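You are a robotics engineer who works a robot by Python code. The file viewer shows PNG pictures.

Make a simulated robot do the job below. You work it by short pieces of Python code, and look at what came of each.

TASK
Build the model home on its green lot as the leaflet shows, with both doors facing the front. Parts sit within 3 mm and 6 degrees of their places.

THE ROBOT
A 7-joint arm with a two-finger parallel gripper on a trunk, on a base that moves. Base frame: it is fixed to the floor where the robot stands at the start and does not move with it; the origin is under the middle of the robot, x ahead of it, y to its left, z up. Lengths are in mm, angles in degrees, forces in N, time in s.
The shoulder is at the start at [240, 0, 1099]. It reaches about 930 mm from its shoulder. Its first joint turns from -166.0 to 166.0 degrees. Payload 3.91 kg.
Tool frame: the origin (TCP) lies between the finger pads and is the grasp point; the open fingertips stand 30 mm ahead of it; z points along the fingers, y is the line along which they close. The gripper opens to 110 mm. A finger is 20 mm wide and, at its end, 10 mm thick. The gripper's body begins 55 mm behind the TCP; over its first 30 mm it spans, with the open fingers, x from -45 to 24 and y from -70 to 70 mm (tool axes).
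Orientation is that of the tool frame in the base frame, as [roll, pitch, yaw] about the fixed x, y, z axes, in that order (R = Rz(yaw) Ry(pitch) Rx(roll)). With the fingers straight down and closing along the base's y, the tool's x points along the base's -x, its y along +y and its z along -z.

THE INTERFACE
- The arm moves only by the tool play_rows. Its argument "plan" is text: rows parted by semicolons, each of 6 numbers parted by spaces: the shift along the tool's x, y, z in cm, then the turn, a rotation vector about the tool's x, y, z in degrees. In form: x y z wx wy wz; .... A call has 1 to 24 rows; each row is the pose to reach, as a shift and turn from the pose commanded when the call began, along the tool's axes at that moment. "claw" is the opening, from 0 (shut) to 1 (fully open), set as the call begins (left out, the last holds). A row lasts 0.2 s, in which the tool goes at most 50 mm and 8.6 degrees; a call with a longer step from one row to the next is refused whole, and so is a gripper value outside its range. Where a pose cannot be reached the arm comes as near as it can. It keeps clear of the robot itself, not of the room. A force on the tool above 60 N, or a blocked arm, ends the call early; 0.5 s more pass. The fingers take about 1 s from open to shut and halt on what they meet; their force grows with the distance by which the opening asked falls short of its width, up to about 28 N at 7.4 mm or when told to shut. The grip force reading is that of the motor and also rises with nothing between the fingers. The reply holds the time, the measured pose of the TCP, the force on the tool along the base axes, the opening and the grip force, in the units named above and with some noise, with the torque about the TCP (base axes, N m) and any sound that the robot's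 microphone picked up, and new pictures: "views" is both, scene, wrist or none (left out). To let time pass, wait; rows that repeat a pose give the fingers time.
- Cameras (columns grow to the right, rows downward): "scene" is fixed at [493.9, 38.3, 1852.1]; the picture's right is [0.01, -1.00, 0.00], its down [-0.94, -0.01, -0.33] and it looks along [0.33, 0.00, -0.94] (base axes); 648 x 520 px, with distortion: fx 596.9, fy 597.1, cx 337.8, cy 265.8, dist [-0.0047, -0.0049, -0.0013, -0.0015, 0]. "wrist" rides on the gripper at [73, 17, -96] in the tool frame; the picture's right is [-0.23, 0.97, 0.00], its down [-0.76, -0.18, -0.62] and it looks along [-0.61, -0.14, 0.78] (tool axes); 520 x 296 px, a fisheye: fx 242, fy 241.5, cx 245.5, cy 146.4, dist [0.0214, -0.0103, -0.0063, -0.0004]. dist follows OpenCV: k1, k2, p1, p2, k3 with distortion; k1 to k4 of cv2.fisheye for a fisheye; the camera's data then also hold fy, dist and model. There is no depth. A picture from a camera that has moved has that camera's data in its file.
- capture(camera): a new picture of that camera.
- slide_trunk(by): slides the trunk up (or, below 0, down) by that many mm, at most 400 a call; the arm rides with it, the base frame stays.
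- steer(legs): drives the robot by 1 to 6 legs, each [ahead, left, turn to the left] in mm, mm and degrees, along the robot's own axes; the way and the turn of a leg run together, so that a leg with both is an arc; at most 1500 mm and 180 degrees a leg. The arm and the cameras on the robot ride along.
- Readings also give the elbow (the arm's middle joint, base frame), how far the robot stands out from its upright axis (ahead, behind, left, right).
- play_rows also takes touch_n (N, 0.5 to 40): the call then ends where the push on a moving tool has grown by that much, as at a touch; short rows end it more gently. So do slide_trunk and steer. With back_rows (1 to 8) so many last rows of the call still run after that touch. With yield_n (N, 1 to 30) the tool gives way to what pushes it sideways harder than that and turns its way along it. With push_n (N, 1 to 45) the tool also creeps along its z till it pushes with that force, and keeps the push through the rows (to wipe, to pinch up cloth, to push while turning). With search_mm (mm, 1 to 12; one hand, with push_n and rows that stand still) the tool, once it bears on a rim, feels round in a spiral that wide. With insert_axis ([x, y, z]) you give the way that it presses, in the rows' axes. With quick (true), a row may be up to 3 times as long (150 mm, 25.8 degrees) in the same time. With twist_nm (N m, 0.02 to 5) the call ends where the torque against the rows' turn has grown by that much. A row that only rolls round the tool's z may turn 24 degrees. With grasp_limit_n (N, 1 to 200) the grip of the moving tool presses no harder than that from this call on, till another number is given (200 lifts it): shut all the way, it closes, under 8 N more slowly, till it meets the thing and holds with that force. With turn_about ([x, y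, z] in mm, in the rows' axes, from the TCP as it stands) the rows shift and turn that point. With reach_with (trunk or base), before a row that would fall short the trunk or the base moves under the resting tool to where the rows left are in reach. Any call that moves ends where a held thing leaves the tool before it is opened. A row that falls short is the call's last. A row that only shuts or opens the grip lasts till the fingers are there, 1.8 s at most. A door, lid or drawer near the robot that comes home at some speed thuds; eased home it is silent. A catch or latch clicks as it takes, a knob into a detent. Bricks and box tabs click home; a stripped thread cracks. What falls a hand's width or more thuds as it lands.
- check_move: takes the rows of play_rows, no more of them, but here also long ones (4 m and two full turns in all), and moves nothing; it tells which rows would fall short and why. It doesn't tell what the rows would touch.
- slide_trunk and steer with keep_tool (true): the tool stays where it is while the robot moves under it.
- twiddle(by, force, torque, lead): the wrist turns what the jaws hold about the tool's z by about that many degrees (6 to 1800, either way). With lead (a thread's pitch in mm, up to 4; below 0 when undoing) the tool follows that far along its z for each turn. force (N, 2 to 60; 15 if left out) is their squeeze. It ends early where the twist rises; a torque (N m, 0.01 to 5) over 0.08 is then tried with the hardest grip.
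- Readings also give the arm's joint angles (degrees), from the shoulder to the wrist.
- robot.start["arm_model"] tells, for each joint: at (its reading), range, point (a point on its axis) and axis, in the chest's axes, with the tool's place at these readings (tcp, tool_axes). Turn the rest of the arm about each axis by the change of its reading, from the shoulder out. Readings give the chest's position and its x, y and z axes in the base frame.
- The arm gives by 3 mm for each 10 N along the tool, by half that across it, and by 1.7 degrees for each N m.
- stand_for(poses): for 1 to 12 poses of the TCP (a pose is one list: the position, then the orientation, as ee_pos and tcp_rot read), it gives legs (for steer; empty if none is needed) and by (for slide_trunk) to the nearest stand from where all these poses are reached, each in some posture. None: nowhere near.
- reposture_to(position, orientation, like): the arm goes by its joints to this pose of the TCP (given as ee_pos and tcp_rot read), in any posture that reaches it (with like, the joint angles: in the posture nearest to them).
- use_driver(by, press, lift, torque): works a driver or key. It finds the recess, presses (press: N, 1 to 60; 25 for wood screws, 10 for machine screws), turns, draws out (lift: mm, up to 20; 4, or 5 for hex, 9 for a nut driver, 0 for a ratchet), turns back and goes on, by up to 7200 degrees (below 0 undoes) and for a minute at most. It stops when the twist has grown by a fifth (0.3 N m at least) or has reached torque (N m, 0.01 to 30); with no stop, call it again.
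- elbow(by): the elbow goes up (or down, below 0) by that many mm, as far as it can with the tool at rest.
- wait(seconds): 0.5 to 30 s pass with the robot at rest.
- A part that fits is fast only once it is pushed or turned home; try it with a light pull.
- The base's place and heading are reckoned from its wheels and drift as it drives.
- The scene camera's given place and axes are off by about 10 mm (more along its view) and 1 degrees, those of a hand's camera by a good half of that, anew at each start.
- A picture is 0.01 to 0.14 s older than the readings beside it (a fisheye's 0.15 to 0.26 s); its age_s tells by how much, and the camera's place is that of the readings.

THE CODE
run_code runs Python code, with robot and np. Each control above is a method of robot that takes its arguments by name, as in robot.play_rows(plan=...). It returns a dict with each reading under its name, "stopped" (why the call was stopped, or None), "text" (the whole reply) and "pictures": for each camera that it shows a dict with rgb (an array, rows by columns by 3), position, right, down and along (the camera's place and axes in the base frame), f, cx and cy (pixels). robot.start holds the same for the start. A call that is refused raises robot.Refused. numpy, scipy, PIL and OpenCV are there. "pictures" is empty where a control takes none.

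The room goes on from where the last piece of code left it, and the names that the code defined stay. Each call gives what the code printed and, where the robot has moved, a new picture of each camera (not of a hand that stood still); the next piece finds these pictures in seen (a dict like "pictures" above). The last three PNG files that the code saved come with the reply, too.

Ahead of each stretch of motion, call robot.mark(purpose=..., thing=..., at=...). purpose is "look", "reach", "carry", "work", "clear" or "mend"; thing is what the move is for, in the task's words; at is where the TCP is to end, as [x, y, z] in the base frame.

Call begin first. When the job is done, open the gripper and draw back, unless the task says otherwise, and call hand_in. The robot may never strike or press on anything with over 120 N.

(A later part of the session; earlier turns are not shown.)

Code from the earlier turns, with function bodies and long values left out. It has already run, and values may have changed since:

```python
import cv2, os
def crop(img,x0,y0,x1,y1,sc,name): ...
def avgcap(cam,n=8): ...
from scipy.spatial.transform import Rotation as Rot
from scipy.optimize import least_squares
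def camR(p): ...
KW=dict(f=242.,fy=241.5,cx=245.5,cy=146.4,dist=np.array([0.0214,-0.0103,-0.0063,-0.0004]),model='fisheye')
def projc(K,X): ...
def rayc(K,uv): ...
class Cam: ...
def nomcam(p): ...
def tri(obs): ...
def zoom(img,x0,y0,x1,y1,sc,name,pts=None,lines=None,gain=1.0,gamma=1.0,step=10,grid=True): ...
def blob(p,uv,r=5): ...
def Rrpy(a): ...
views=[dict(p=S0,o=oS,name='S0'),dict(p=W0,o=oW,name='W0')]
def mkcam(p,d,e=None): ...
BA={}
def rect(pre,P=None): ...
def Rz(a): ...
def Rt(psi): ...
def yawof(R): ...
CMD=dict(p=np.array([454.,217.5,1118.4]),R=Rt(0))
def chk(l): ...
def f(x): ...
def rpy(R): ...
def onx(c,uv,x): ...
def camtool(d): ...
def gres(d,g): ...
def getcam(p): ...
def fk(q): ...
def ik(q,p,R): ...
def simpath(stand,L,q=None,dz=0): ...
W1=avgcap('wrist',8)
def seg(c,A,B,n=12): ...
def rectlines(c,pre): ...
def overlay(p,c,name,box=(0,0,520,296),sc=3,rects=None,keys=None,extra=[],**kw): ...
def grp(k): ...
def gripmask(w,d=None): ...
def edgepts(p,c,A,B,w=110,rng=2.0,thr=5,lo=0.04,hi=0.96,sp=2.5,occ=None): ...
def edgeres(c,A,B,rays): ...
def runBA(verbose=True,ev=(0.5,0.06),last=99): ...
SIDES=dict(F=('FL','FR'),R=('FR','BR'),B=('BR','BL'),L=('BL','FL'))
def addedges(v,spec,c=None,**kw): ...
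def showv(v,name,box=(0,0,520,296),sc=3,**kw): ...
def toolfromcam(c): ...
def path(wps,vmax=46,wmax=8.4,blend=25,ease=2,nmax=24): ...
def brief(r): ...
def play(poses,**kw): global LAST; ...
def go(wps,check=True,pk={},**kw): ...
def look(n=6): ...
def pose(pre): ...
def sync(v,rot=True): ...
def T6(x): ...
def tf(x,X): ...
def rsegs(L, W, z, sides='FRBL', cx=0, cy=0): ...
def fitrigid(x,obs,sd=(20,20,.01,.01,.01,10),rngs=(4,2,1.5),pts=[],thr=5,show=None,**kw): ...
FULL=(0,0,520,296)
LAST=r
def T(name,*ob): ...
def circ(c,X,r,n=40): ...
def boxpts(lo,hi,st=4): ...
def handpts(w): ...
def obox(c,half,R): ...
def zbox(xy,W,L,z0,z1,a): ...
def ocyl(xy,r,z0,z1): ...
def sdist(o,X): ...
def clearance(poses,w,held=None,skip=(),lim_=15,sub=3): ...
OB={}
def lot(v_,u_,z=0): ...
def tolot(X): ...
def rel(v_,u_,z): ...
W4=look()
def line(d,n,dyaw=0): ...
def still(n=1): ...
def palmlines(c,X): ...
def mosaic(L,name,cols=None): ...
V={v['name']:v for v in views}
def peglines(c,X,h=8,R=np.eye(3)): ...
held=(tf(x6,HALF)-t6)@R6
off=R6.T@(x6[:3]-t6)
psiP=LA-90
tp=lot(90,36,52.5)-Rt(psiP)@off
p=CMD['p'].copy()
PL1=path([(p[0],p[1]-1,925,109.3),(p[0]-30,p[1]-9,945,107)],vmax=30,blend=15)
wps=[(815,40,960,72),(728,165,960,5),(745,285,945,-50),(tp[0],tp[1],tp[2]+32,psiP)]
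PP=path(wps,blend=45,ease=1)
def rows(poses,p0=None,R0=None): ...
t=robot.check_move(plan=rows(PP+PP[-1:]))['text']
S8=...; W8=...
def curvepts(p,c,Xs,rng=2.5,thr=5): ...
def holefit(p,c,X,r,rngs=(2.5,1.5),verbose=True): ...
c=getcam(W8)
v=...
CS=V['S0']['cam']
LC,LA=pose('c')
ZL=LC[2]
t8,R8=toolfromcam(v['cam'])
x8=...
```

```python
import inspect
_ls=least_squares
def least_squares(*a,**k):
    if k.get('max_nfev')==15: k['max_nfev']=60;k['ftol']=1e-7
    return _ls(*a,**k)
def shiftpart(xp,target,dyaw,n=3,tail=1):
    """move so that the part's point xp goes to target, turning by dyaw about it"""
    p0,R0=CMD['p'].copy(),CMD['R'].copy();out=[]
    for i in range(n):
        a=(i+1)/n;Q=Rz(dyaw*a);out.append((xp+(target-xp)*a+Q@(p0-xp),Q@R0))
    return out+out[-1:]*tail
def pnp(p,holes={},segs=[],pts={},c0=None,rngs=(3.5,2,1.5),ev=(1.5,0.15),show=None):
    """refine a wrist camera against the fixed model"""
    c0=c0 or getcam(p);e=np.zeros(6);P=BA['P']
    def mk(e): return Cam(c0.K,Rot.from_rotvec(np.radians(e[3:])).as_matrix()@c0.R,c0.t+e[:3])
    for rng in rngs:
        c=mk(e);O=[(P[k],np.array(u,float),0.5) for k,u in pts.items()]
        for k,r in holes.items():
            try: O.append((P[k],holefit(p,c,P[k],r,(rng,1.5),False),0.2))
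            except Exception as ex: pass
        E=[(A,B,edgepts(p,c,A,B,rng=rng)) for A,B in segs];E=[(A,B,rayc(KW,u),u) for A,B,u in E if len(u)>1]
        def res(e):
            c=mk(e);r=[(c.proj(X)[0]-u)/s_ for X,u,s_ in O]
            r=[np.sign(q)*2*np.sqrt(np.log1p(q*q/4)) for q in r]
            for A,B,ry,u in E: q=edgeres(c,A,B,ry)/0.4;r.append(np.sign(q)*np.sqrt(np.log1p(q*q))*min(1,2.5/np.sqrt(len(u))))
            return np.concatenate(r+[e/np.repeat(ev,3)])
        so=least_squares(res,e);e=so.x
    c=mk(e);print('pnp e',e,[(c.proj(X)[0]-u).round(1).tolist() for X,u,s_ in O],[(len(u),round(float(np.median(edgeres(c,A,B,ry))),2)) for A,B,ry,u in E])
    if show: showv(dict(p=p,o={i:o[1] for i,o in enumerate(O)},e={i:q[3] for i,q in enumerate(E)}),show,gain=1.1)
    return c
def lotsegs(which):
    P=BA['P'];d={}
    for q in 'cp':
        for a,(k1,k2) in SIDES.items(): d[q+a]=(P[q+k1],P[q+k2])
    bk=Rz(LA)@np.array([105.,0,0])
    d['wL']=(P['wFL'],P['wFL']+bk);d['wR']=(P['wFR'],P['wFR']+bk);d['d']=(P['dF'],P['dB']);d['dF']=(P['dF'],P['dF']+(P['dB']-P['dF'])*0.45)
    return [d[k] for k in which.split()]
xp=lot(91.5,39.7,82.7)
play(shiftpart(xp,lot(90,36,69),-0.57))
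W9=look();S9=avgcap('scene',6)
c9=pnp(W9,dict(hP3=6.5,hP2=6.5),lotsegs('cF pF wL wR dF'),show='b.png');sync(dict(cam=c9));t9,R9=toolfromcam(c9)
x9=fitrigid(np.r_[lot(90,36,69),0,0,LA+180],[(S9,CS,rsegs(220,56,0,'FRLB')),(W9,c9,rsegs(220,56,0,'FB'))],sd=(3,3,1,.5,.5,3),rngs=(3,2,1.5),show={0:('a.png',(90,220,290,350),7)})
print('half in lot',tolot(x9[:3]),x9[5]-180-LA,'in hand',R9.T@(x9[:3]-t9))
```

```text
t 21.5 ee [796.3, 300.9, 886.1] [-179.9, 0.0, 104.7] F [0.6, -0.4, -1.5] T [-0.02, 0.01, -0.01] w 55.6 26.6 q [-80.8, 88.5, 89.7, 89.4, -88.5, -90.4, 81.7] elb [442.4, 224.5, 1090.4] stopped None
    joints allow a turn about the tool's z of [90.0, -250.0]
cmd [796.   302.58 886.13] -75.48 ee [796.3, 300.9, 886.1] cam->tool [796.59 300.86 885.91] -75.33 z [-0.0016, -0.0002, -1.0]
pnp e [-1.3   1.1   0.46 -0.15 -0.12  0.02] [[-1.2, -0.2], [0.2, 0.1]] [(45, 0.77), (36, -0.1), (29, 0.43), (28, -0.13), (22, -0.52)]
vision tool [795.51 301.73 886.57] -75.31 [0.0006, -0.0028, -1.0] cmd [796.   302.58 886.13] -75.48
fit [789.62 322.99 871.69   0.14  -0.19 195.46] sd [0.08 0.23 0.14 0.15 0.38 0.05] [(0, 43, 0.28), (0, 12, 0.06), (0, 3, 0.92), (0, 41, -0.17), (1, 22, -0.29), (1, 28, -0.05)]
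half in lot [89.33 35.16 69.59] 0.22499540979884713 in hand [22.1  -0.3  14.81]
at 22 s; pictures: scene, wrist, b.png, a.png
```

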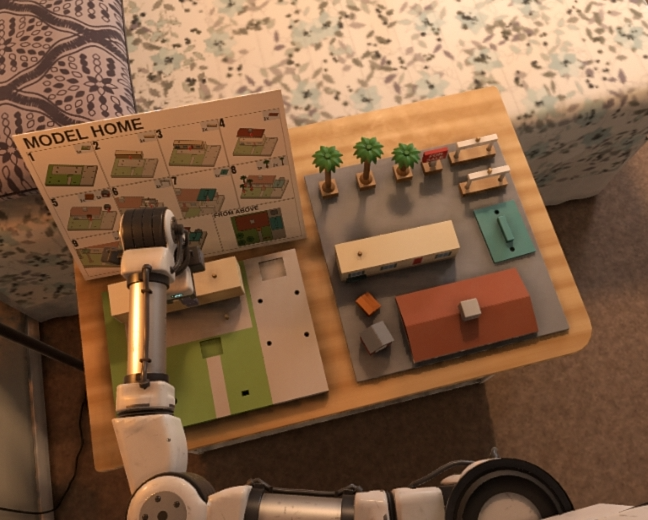

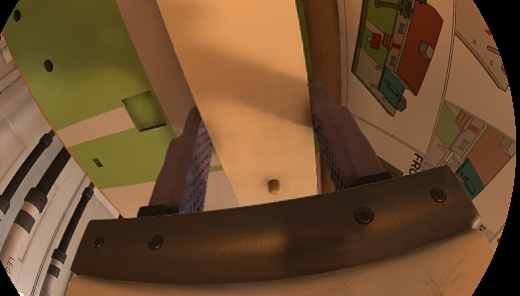

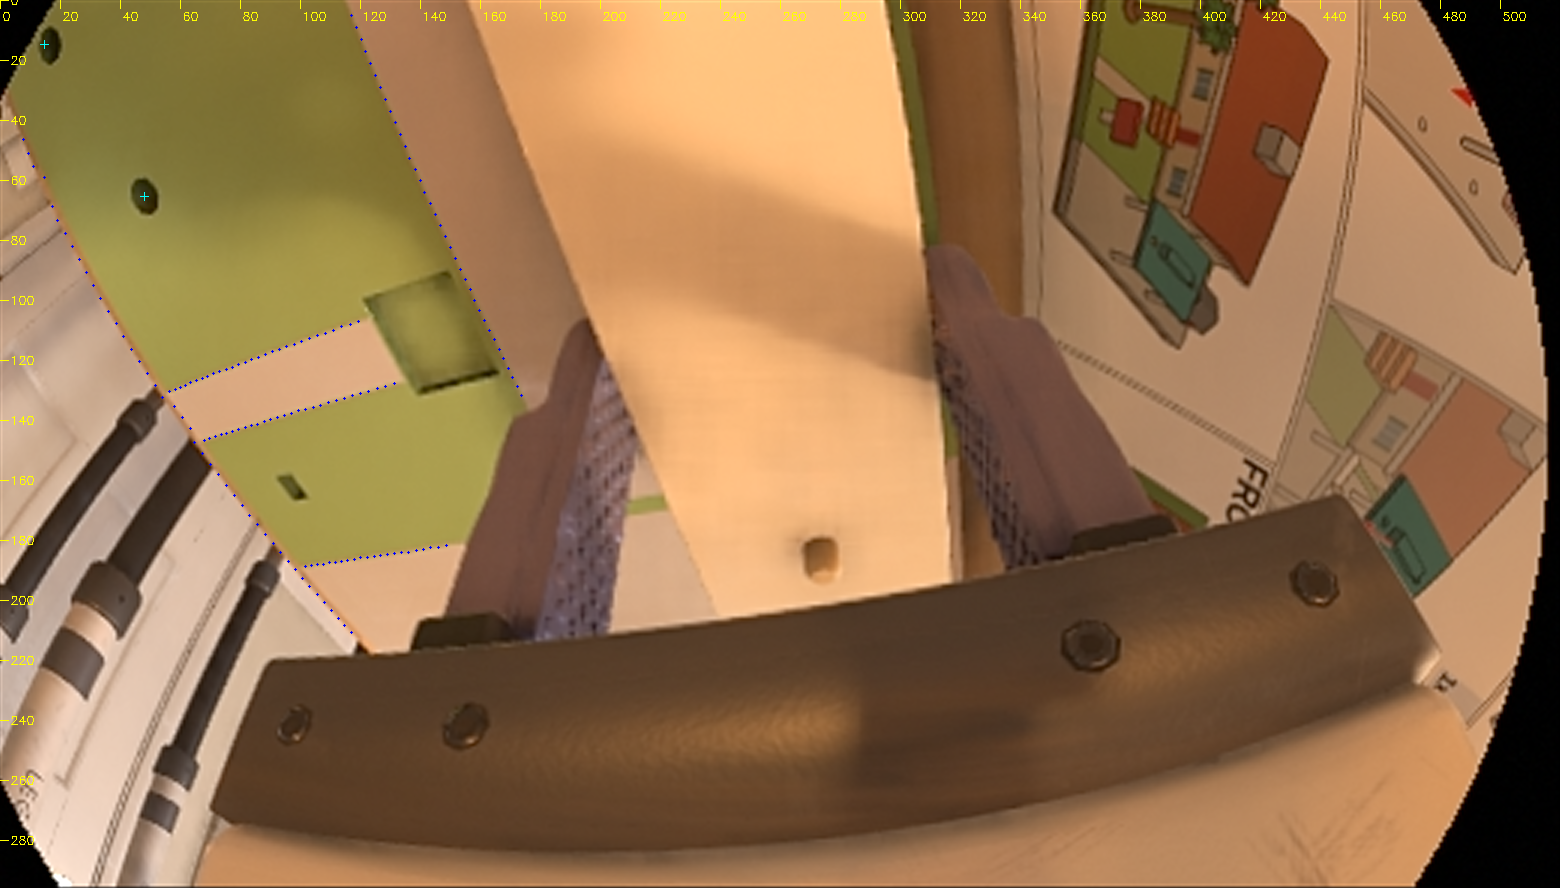

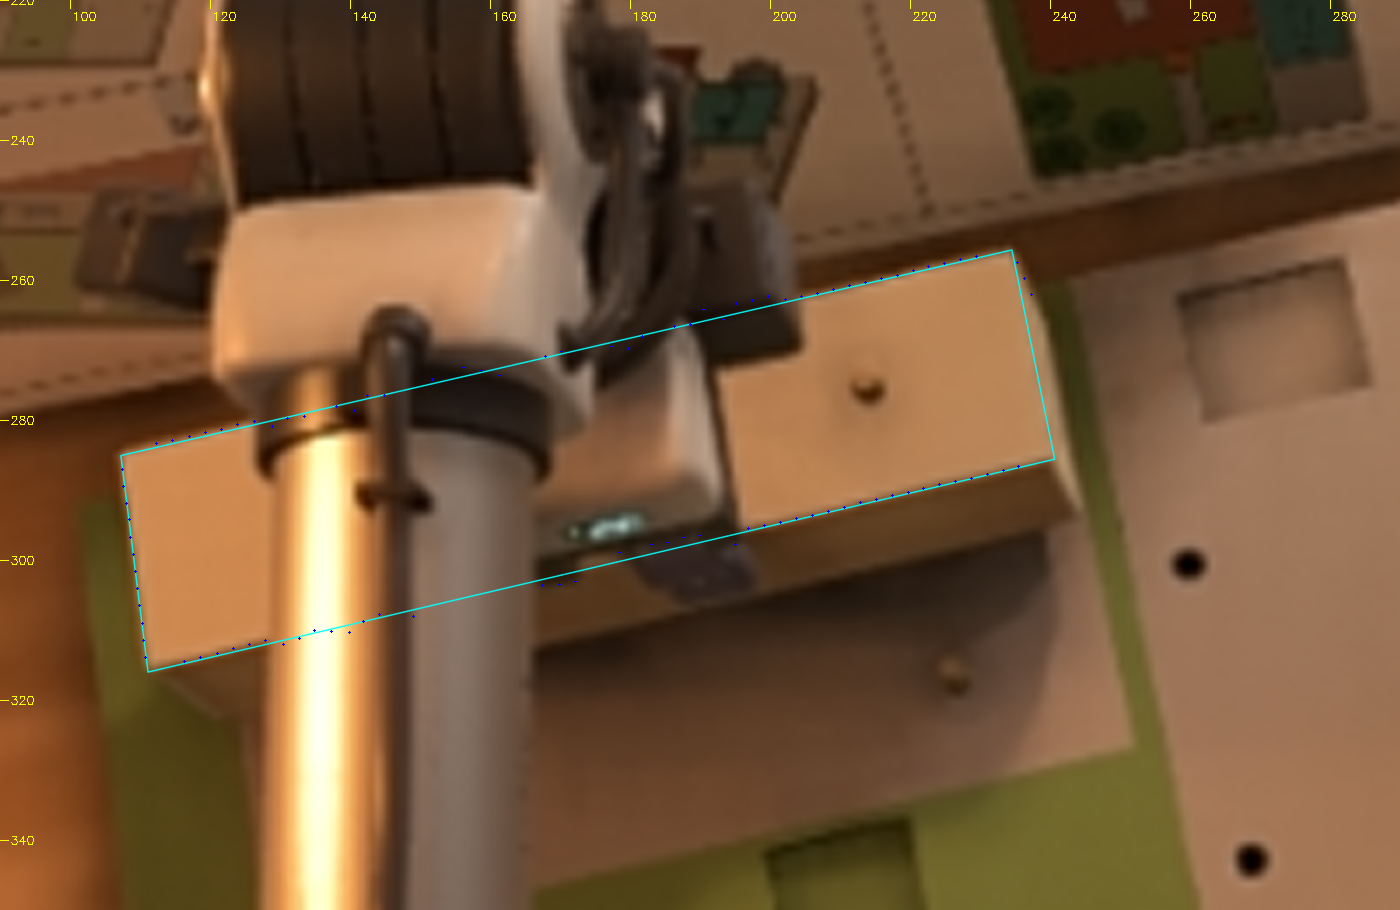

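```python
def descend(d_xy,dz,dyaw=0,step=3.0,about=None):
    p0,R0=CMD['p'].copy(),CMD['R'].copy();Q=Rz(dyaw);a=p0 if about is None else np.array(about)
    p1=a+Q@(p0-a)+[d_xy[0],d_xy[1],0];n=int(np.ceil(dz/step))
    return [(p1+[0,0,-z],Q@R0) for z in np.linspace(min(1.5,dz/n),dz,n+1)]
d=Rz(LA)@[0.3,1.0,0]
r=play(descend(d,21,-0.2,about=x9[:3]),touch_n=5)
print(r['ee_pos'][2]-14.9-ZL)
```

```text
t 23.4 ee [794.3, 302.5, 875.6] [-180.0, -0.1, 104.1] F [0.2, 0.1, -1.9] T [-0.07, -0.02, 0.02] w 55.6 27.0 q [-80.8, 87.5, 90.1, 89.1, -87.6, -89.9, 82.4] elb [443.5, 228.1, 1083.3] stopped stopped in row 7: the force on the tool changed by as much as was asked; the commanded pose now lies on the row's line, as far along as the tool got
    joints allow a turn about the tool's z of [90.0, -250.0]
    stopped in row 7 the force on the tool changed by as much as was asked; the commanded pose now lies on the row's line, as far along as the tool got
58.59197991887061
at 23 s; pictures: scene, wrist
```

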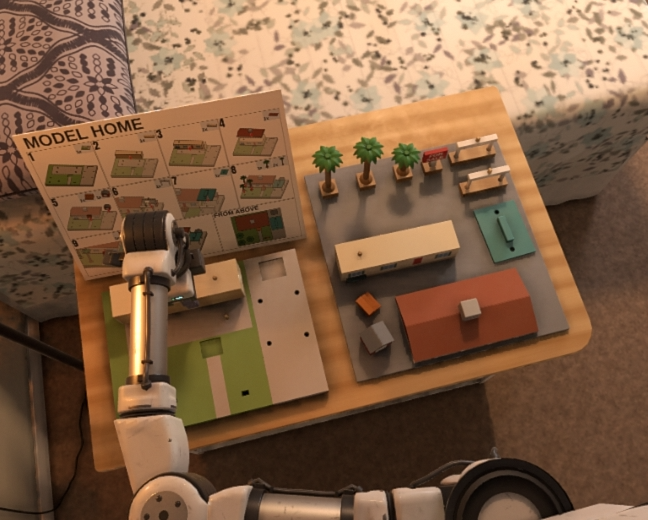

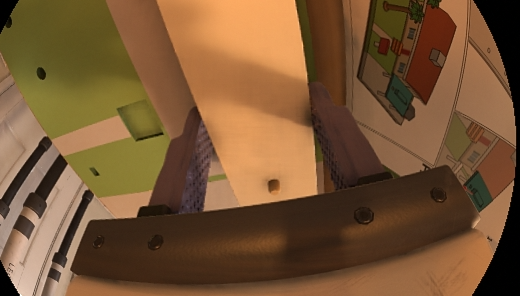

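```python
W10=look();S10=avgcap('scene',6)
c10=pnp(W10,dict(hP3=6.5),lotsegs('pF wL wR dF cB'),show='b.png');sync(dict(cam=c10));t10,R10=toolfromcam(c10)
x10=fitrigid(np.r_[lot(90,36,58),0,0,LA+180],[(S10,CS,rsegs(220,56,0,'FRB')),(W10,c10,rsegs(220,56,0,'FB'))],sd=(3,3,1,.5,.5,3),rngs=(3,2,1.5))
print('half in lot',tolot(x10[:3]),x10[5]-180-LA,'in hand',R10.T@(x10[:3]-t10))
zoom(S10,90,220,290,350,7,'a.png',gain=1.4,lines=[seg(CS,tf(x10,A),tf(x10,B)) for A,B in rsegs(220,56,0)+rsegs(220,56,-52.5,'BL')])
zoom(S10,190,240,270,330,12,'c.png',gain=1.5)
```

```text
cmd [794.3 302.5 875.6] -75.9 ee [794.3, 302.5, 875.6] cam->tool [796.48 302.26 875.86] -75.7 z [-0.0008, -0.0021, -1.0]
pnp e [-0.37  1.23 -0.08 -0.    0.   -0.05] [[0.1, 0.1]] [(34, -0.01), (28, 0.31), (28, -0.02), (21, -0.12), (14, 0.0)]
vision tool [796.05 303.48 875.78] -75.75 [-0.0008, -0.0022, -1.0] cmd [794.3 302.5 875.6] -75.9
fit [790.26 324.61 860.77   0.04   0.01 194.95] sd [0.08 0.24 0.14 0.13 0.37 0.04] [(0, 41, 0.03), (0, 12, 0.01), (0, 39, 0.04), (1, 22, -0.01), (1, 28, 0.0)]
half in lot [90.37 36.55 58.66] -0.2845916558361843 in hand [21.93 -0.39 14.97]
at 23 s; pictures: b.png, a.png, c.png
```

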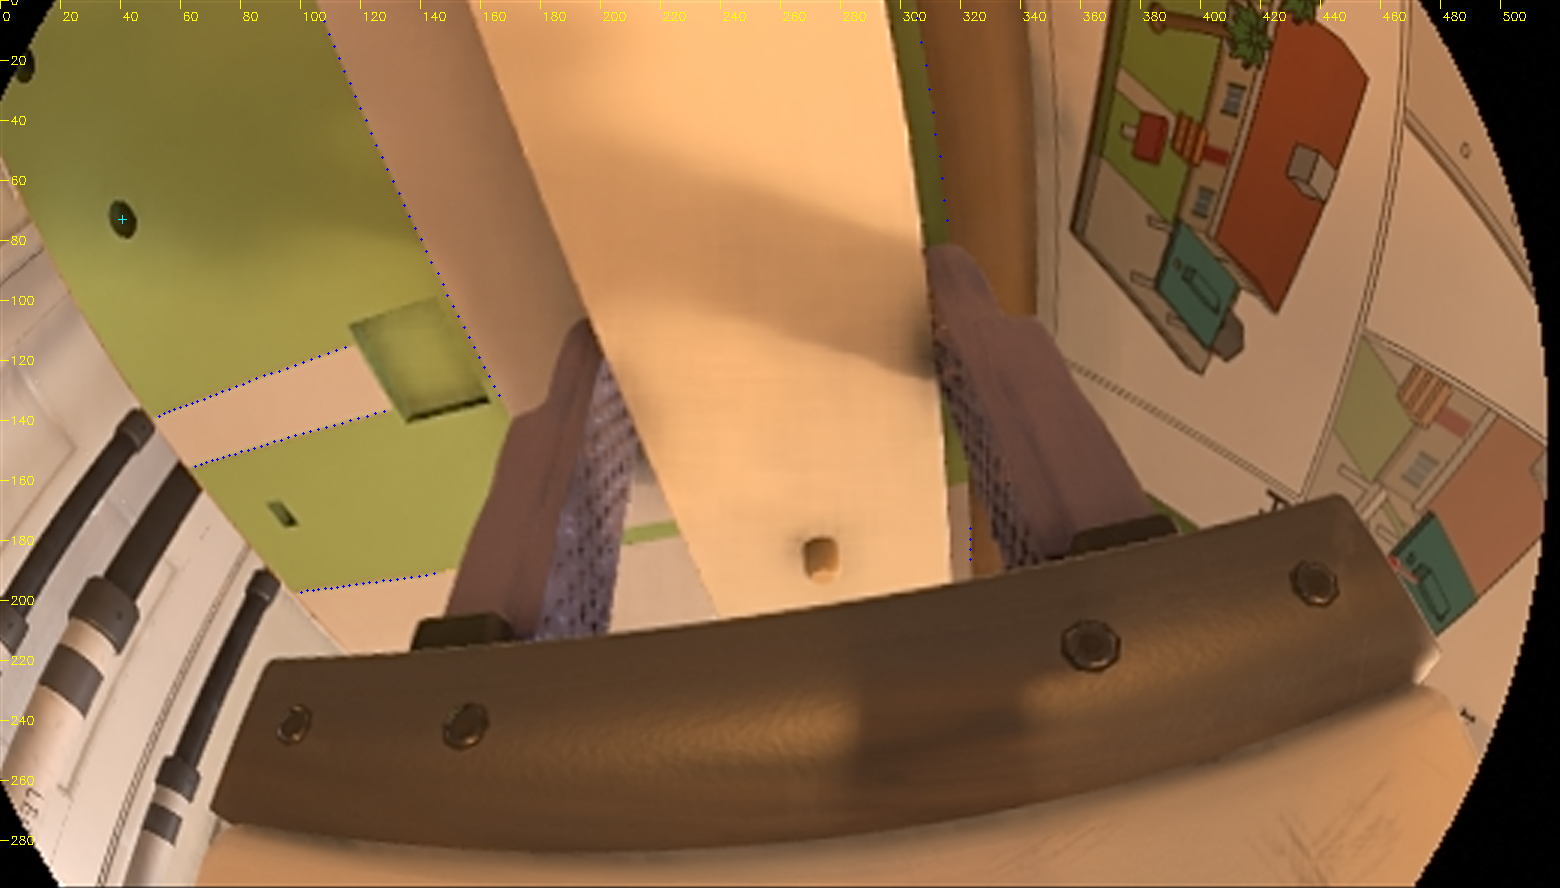

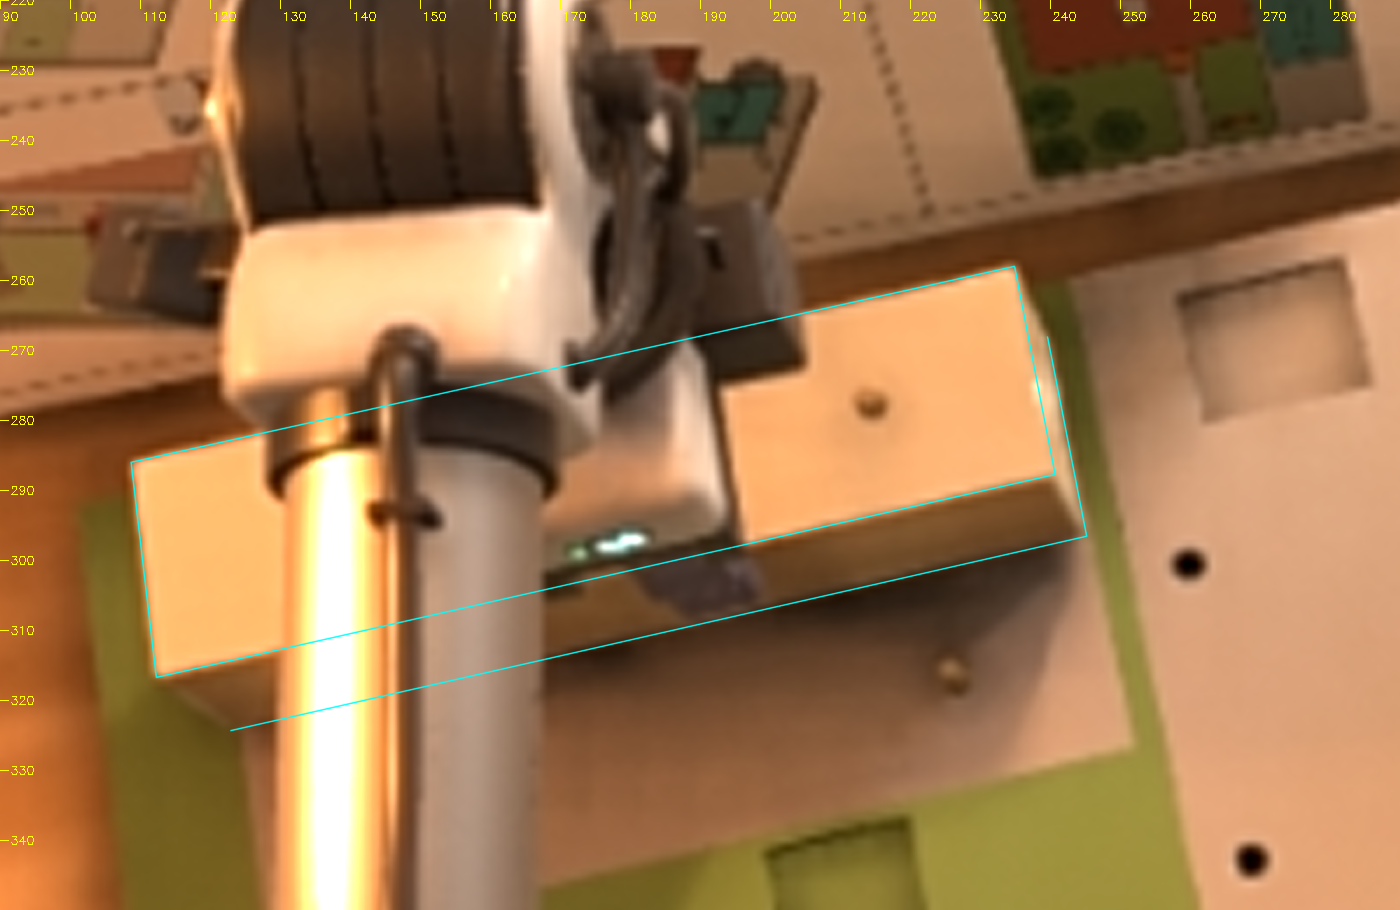

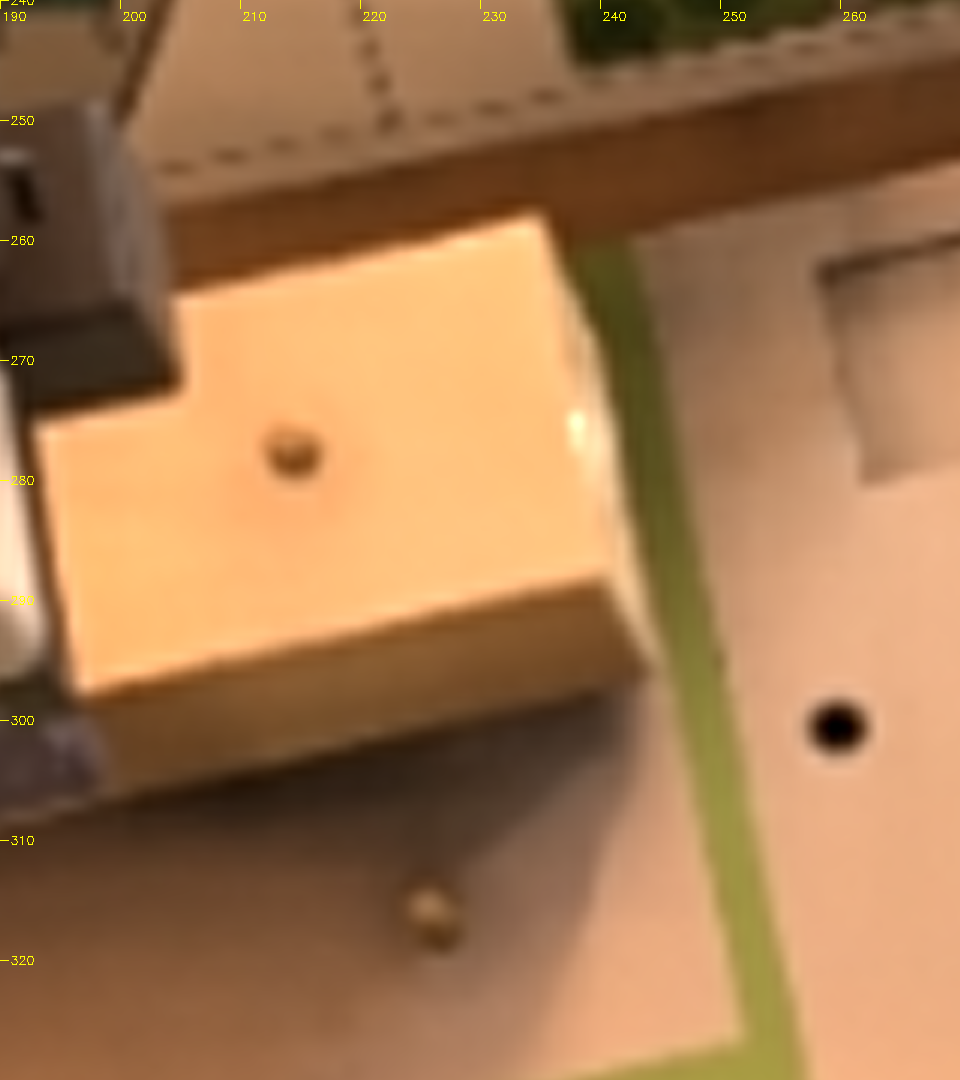

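```python
d=Rz(LA)@[-0.3,-0.3,0]
r=play(descend(d,12,0.2,step=1.5,about=x10[:3]),touch_n=14)
print(r['text'])
print(r['ee_pos'][2]-14.9-ZL)
```

```text
t 25.4 ee [795.3, 302.6, 867.1] [179.9, 0.0, 104.2] F [-0.9, -1.1, 3.0] T [0.11, -0.07, 0.02] w 55.6 26.8 q [-80.8, 86.6, 90.6, 89.1, -86.6, -89.3, 82.3] elb [443.9, 225.2, 1079.3] stopped None
    joints allow a turn about the tool's z of [90.0, -250.0]
t: 25.4
ee_pos: [795.3, 302.6, 867.1]
tcp_rot: [179.9, 0.0, 104.2]
ft_force: [-0.9, -1.1, 3.0]
wrist_torque: [0.11, -0.07, 0.02]
gripper_width: 55.6
finger_force: 26.8
joint angles: [-80.8, 86.6, 90.6, 89.1, -86.6, -89.3, 82.3]
elbow: [443.9, 225.2, 1079.3]
joints allow a turn about the tool's z of: [90.0, -250.0]
trunk travel left (down, up): [-614.0, 68.0]
robot x, y, heading: [210.4, -193.6, 15.0]
stands out: [750.0, 340.0, 432.0, 340.0]
chest position: [346.6, -161.1, 1099.7]
chest axes: [[0.9662, 0.2578, 0.0003], [-0.2578, 0.9662, 0.0002], [-0.0003, -0.0003, 1.0]]
50.09197991887061
at 25 s; pictures: scene, wrist
```

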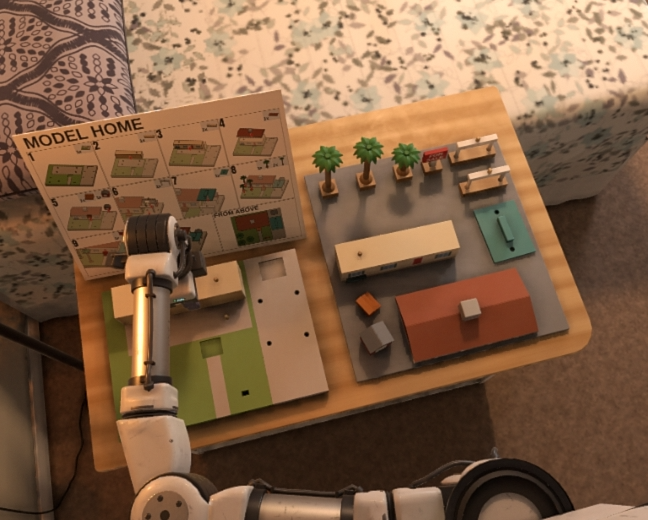

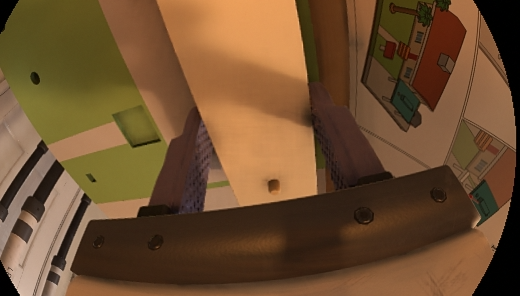

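```python
W11=look();S11=avgcap('scene',6)
c11=pnp(W11,dict(hP3=6.5),lotsegs('pF wL wR dF cB'));t11,R11=toolfromcam(c11);print(t11)
x11=fitrigid(np.r_[lot(90,36,51),0,0,LA+180],[(S11,CS,rsegs(220,56,0,'FRB')),(W11,c11,rsegs(220,56,0,'FB'))],sd=(3,3,2,.5,.5,3),rngs=(3,2,1.5))
print('half in lot',tolot(x11[:3]),x11[5]-180-LA,'in hand',R11.T@(x11[:3]-t11))
zoom(S11,90,220,290,350,7,'a.png',gain=1.4,lines=[seg(CS,lot(62,146),lot(62,-74))])
# height of the front half from its lower edges
cf,af=pose('f');xf=np.r_[cf,0,0,af]
c4=V['W4']['cam'];c1=V['W1']['cam'];c0=V['W0']['cam']
mosaic([(W4,300,0,360,170,6,dict(gain=1.5,lines=[seg(c4,tf(xf,(28,-50,-h)),tf(xf,(28,110,-h))) for h in(0,50)])),(W1,170,120,215,170,18,dict(gain=1.3,lines=[seg(c1,tf(xf,(-28,-50,-h)),tf(xf,(-28,110,-h))) for h in(0,50)]))],'b.png')
```

```text
cmd [795.91 303.13 863.78] -75.55 ee [795.3, 302.6, 867.1] cam->tool [795.62 301.55 866.13] -75.78 z [0.0007, 0.0009, -1.0]
pnp e [ 0.29  1.75  0.55 -0.01 -0.02 -0.01] [[0.1, 0.1]] [(35, -0.02), (28, 0.3), (28, -0.08), (22, -0.11), (12, -0.04)]
[795.93 303.28 866.69]
fit [790.14 324.65 851.78  -0.06   0.13 194.89] sd [0.08 0.24 0.14 0.13 0.37 0.04] [(0, 37, 0.01), (0, 12, 0.02), (0, 35, 0.03), (1, 22, -0.01), (1, 28, -0.02)]
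half in lot [90.27 36.63 49.67] -0.3436791932635437 in hand [22.13 -0.39 14.93]
at 25 s; pictures: a.png, b.png
```

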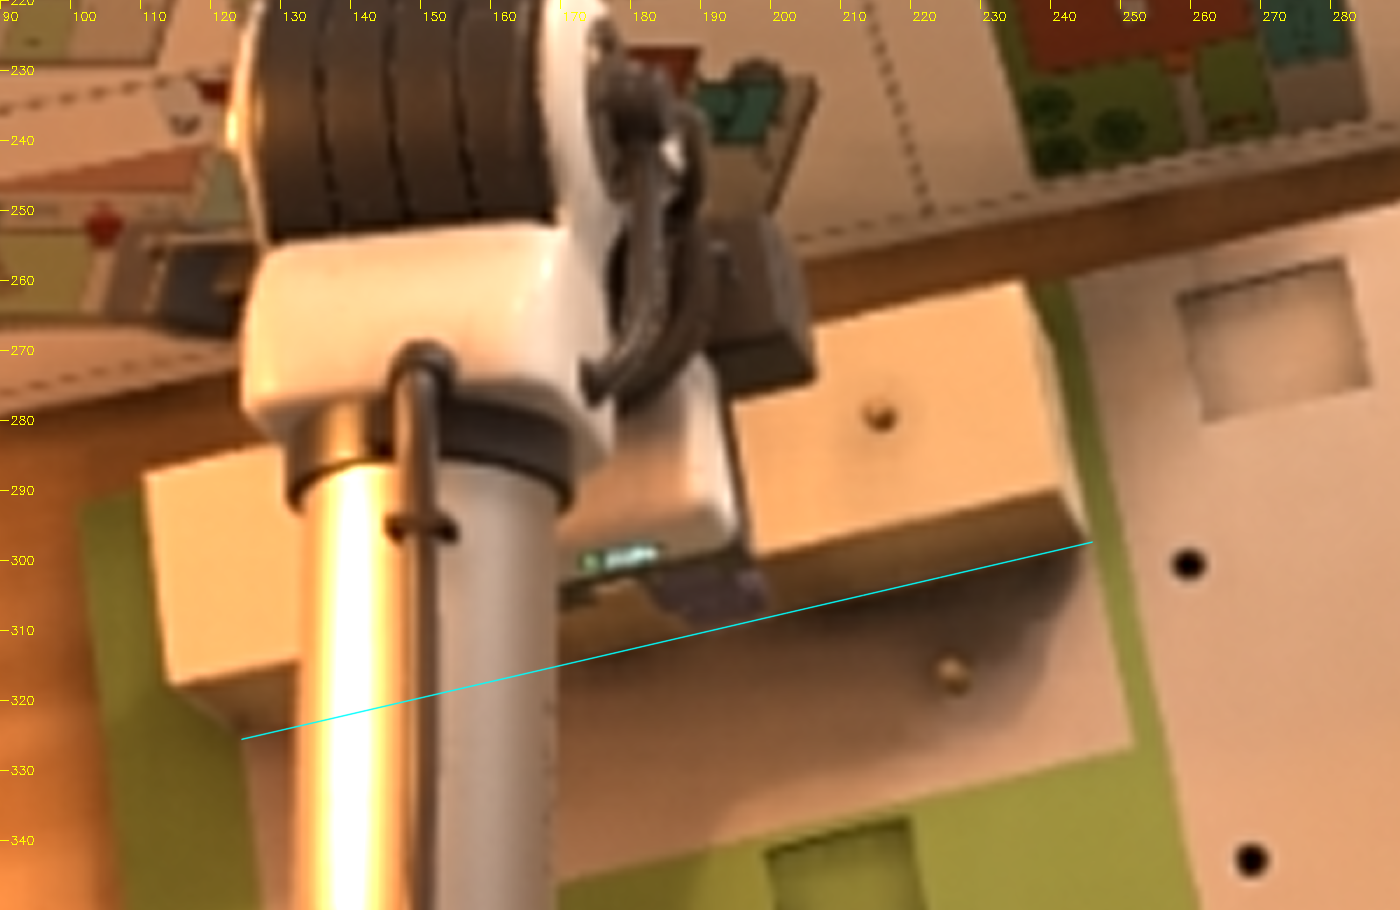

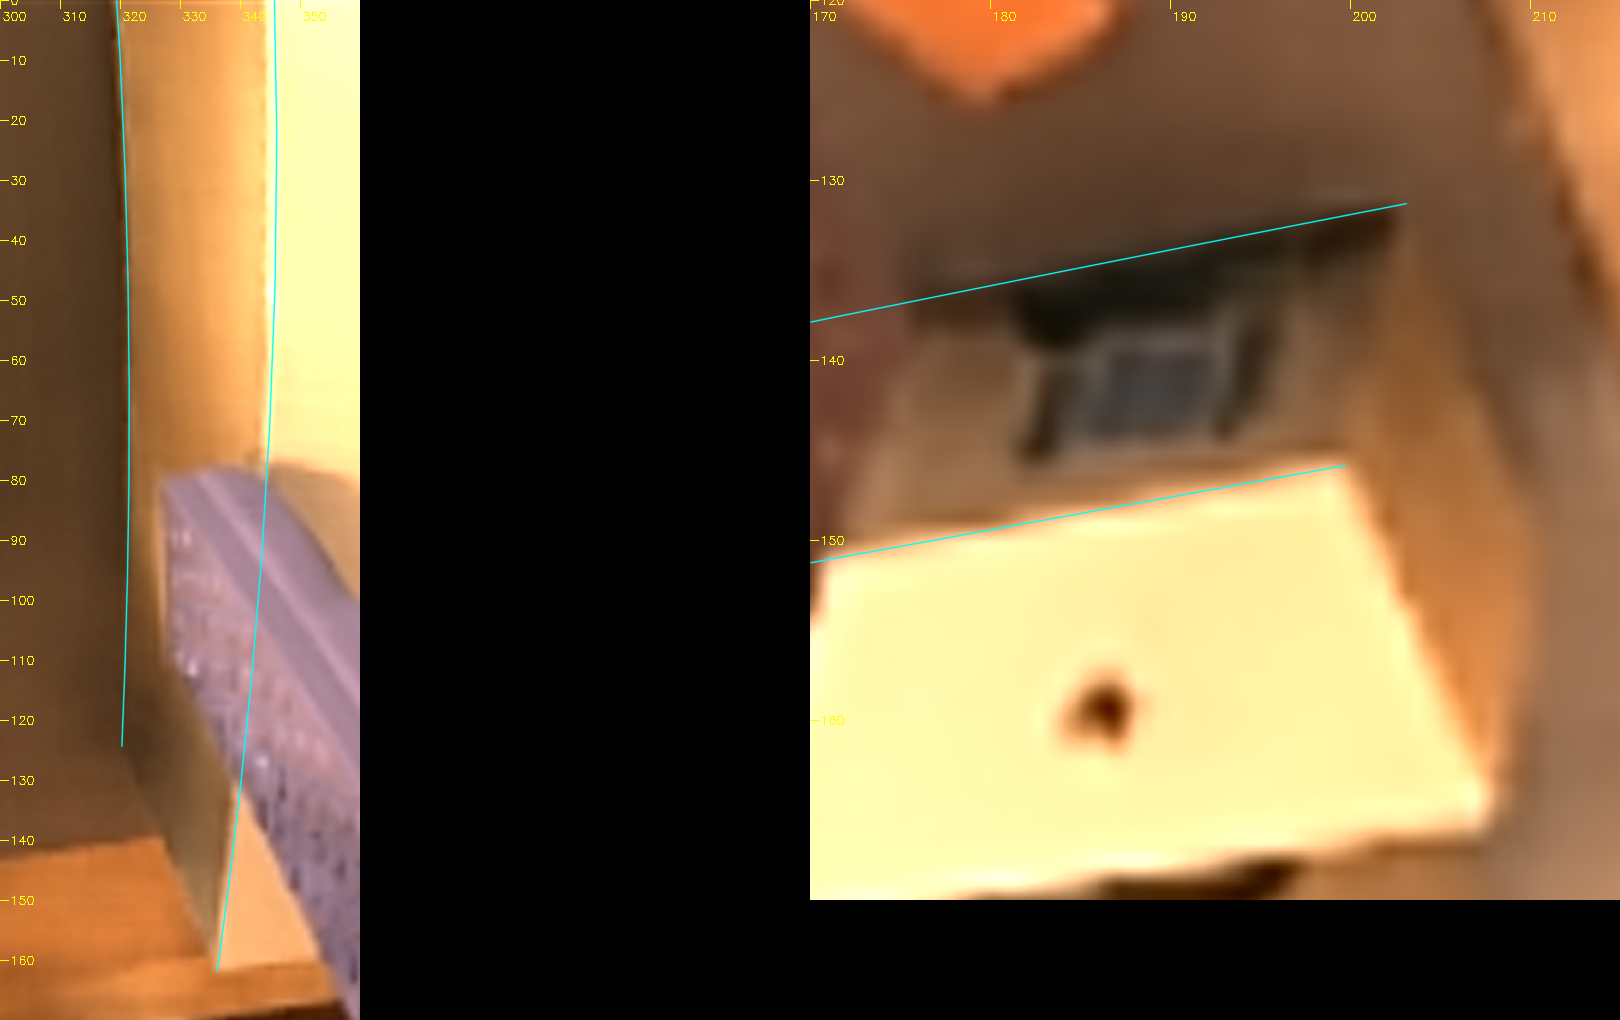

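```python
ZT=786.0;OB['table']=zbox((880,50),600,900,700,ZT,LA);OB['lot']=zbox(LC,270,360,780,ZL,LA)
OB['rear']=zbox(lot(90,36),56,220,ZL,ZL+50,LA);OB['rearpeg']=ocyl(lot(90,-34),4,ZL+50,ZL+58)
CMD.update(p=t11-[0,0,2.5],R=Rt(-75.75))
p=CMD['p'].copy()
robot.mark(purpose='clear',thing='rear half of the model home',at=[float(p[0]),float(p[1]),905.])
r=play([(p+[0,0,2],CMD['R'])]*3,claw=70/110)
robot.mark(purpose='reach',thing='front half of the model home',at=[float(cf[0]),float(cf[1]),859.])
PP=path([(p[0],p[1],915,-75.75),(cf[0]-8,cf[1]+20,915,af-90),(cf[0],cf[1],880,af-90)],blend=22);clearance(PP,70,skip=('table',),lim_=25)
if LAST['gripper_width']>66:
    r=play(PP+PP[-1:]*2)
    W12=look();S12=avgcap('scene',6)
    overlay(W12,getcam(W12),'a.png',rects='fo',gain=1.1)
```

```text
t 26.1 ee [795.0, 302.6, 867.0] [179.8, 0.0, 104.7] F [-0.4, -0.7, 1.3] T [0.01, 0.02, 0.04] w 69.6 0.1 q [-80.9, 86.6, 90.6, 89.2, -86.6, -89.3, 81.8] elb [441.6, 226.2, 1075.4] stopped None
    mean force [0.35, 0.44, 0.55]
    joints allow a turn about the tool's z of [90.0, -250.0]
12 rows; {('f+', 'rear'): (7.1, 0), ('f-', 'rear'): (6.6, 0), ('f+', 'front'): (16.1, 11), ('f-', 'front'): (15.8, 11)}
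t 29.0 ee [885.5, -61.3, 880.0] [179.8, -0.1, 104.7] F [-0.2, 0.6, 0.7] T [0.05, 0.02, 0.01] w 69.6 0.1 q [-51.7, 88.1, 91.0, 114.3, -87.7, -90.0, 27.5] elb [616.0, 182.0, 1086.4] stopped None
    mean force [-0.03, -0.36, 0.01]
    joints allow a turn about the tool's z of [140.0, -200.0]
cmd [885.73 -60.25 880.  ] -75.75 ee [885.5, -61.3, 880.0] cam->tool [887.11 -61.39 879.36] -75.26 z [0.0008, 0.0045, -1.0]
at 29 s; pictures: scene, wrist, a.png
```

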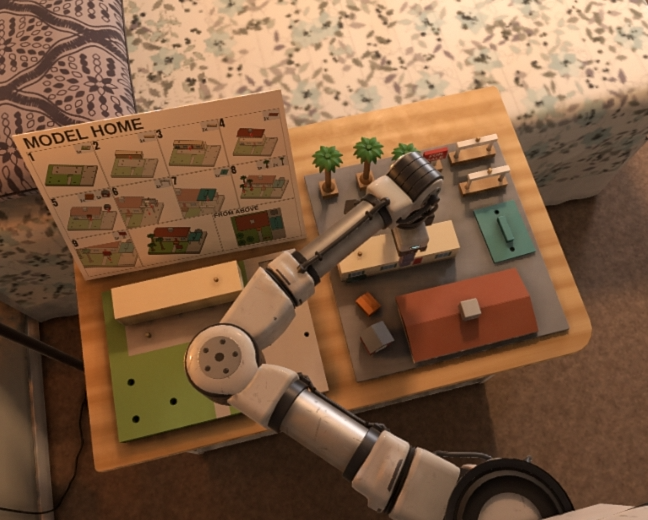

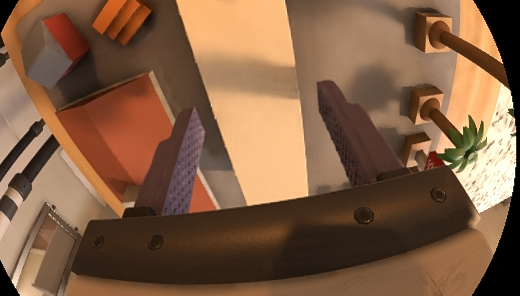

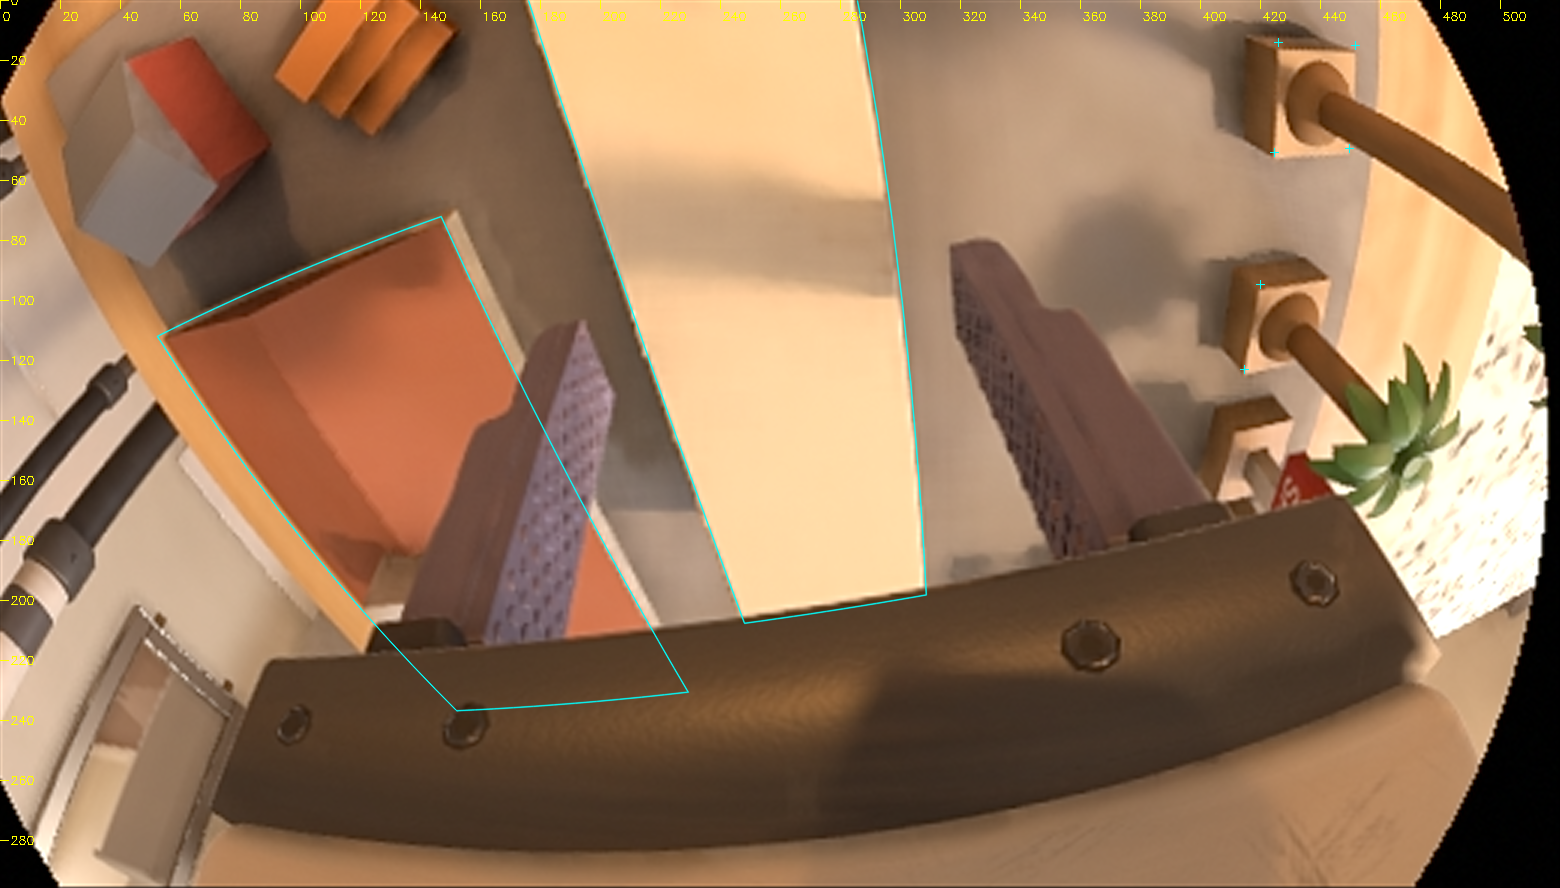

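```python
zoom(W12,5,0,165,125,9,'a.png',gain=1.4)
zoom(W12,390,0,500,180,7,'b.png',gain=1.3)
```

```text
at 29 s; pictures: a.png, b.png
```

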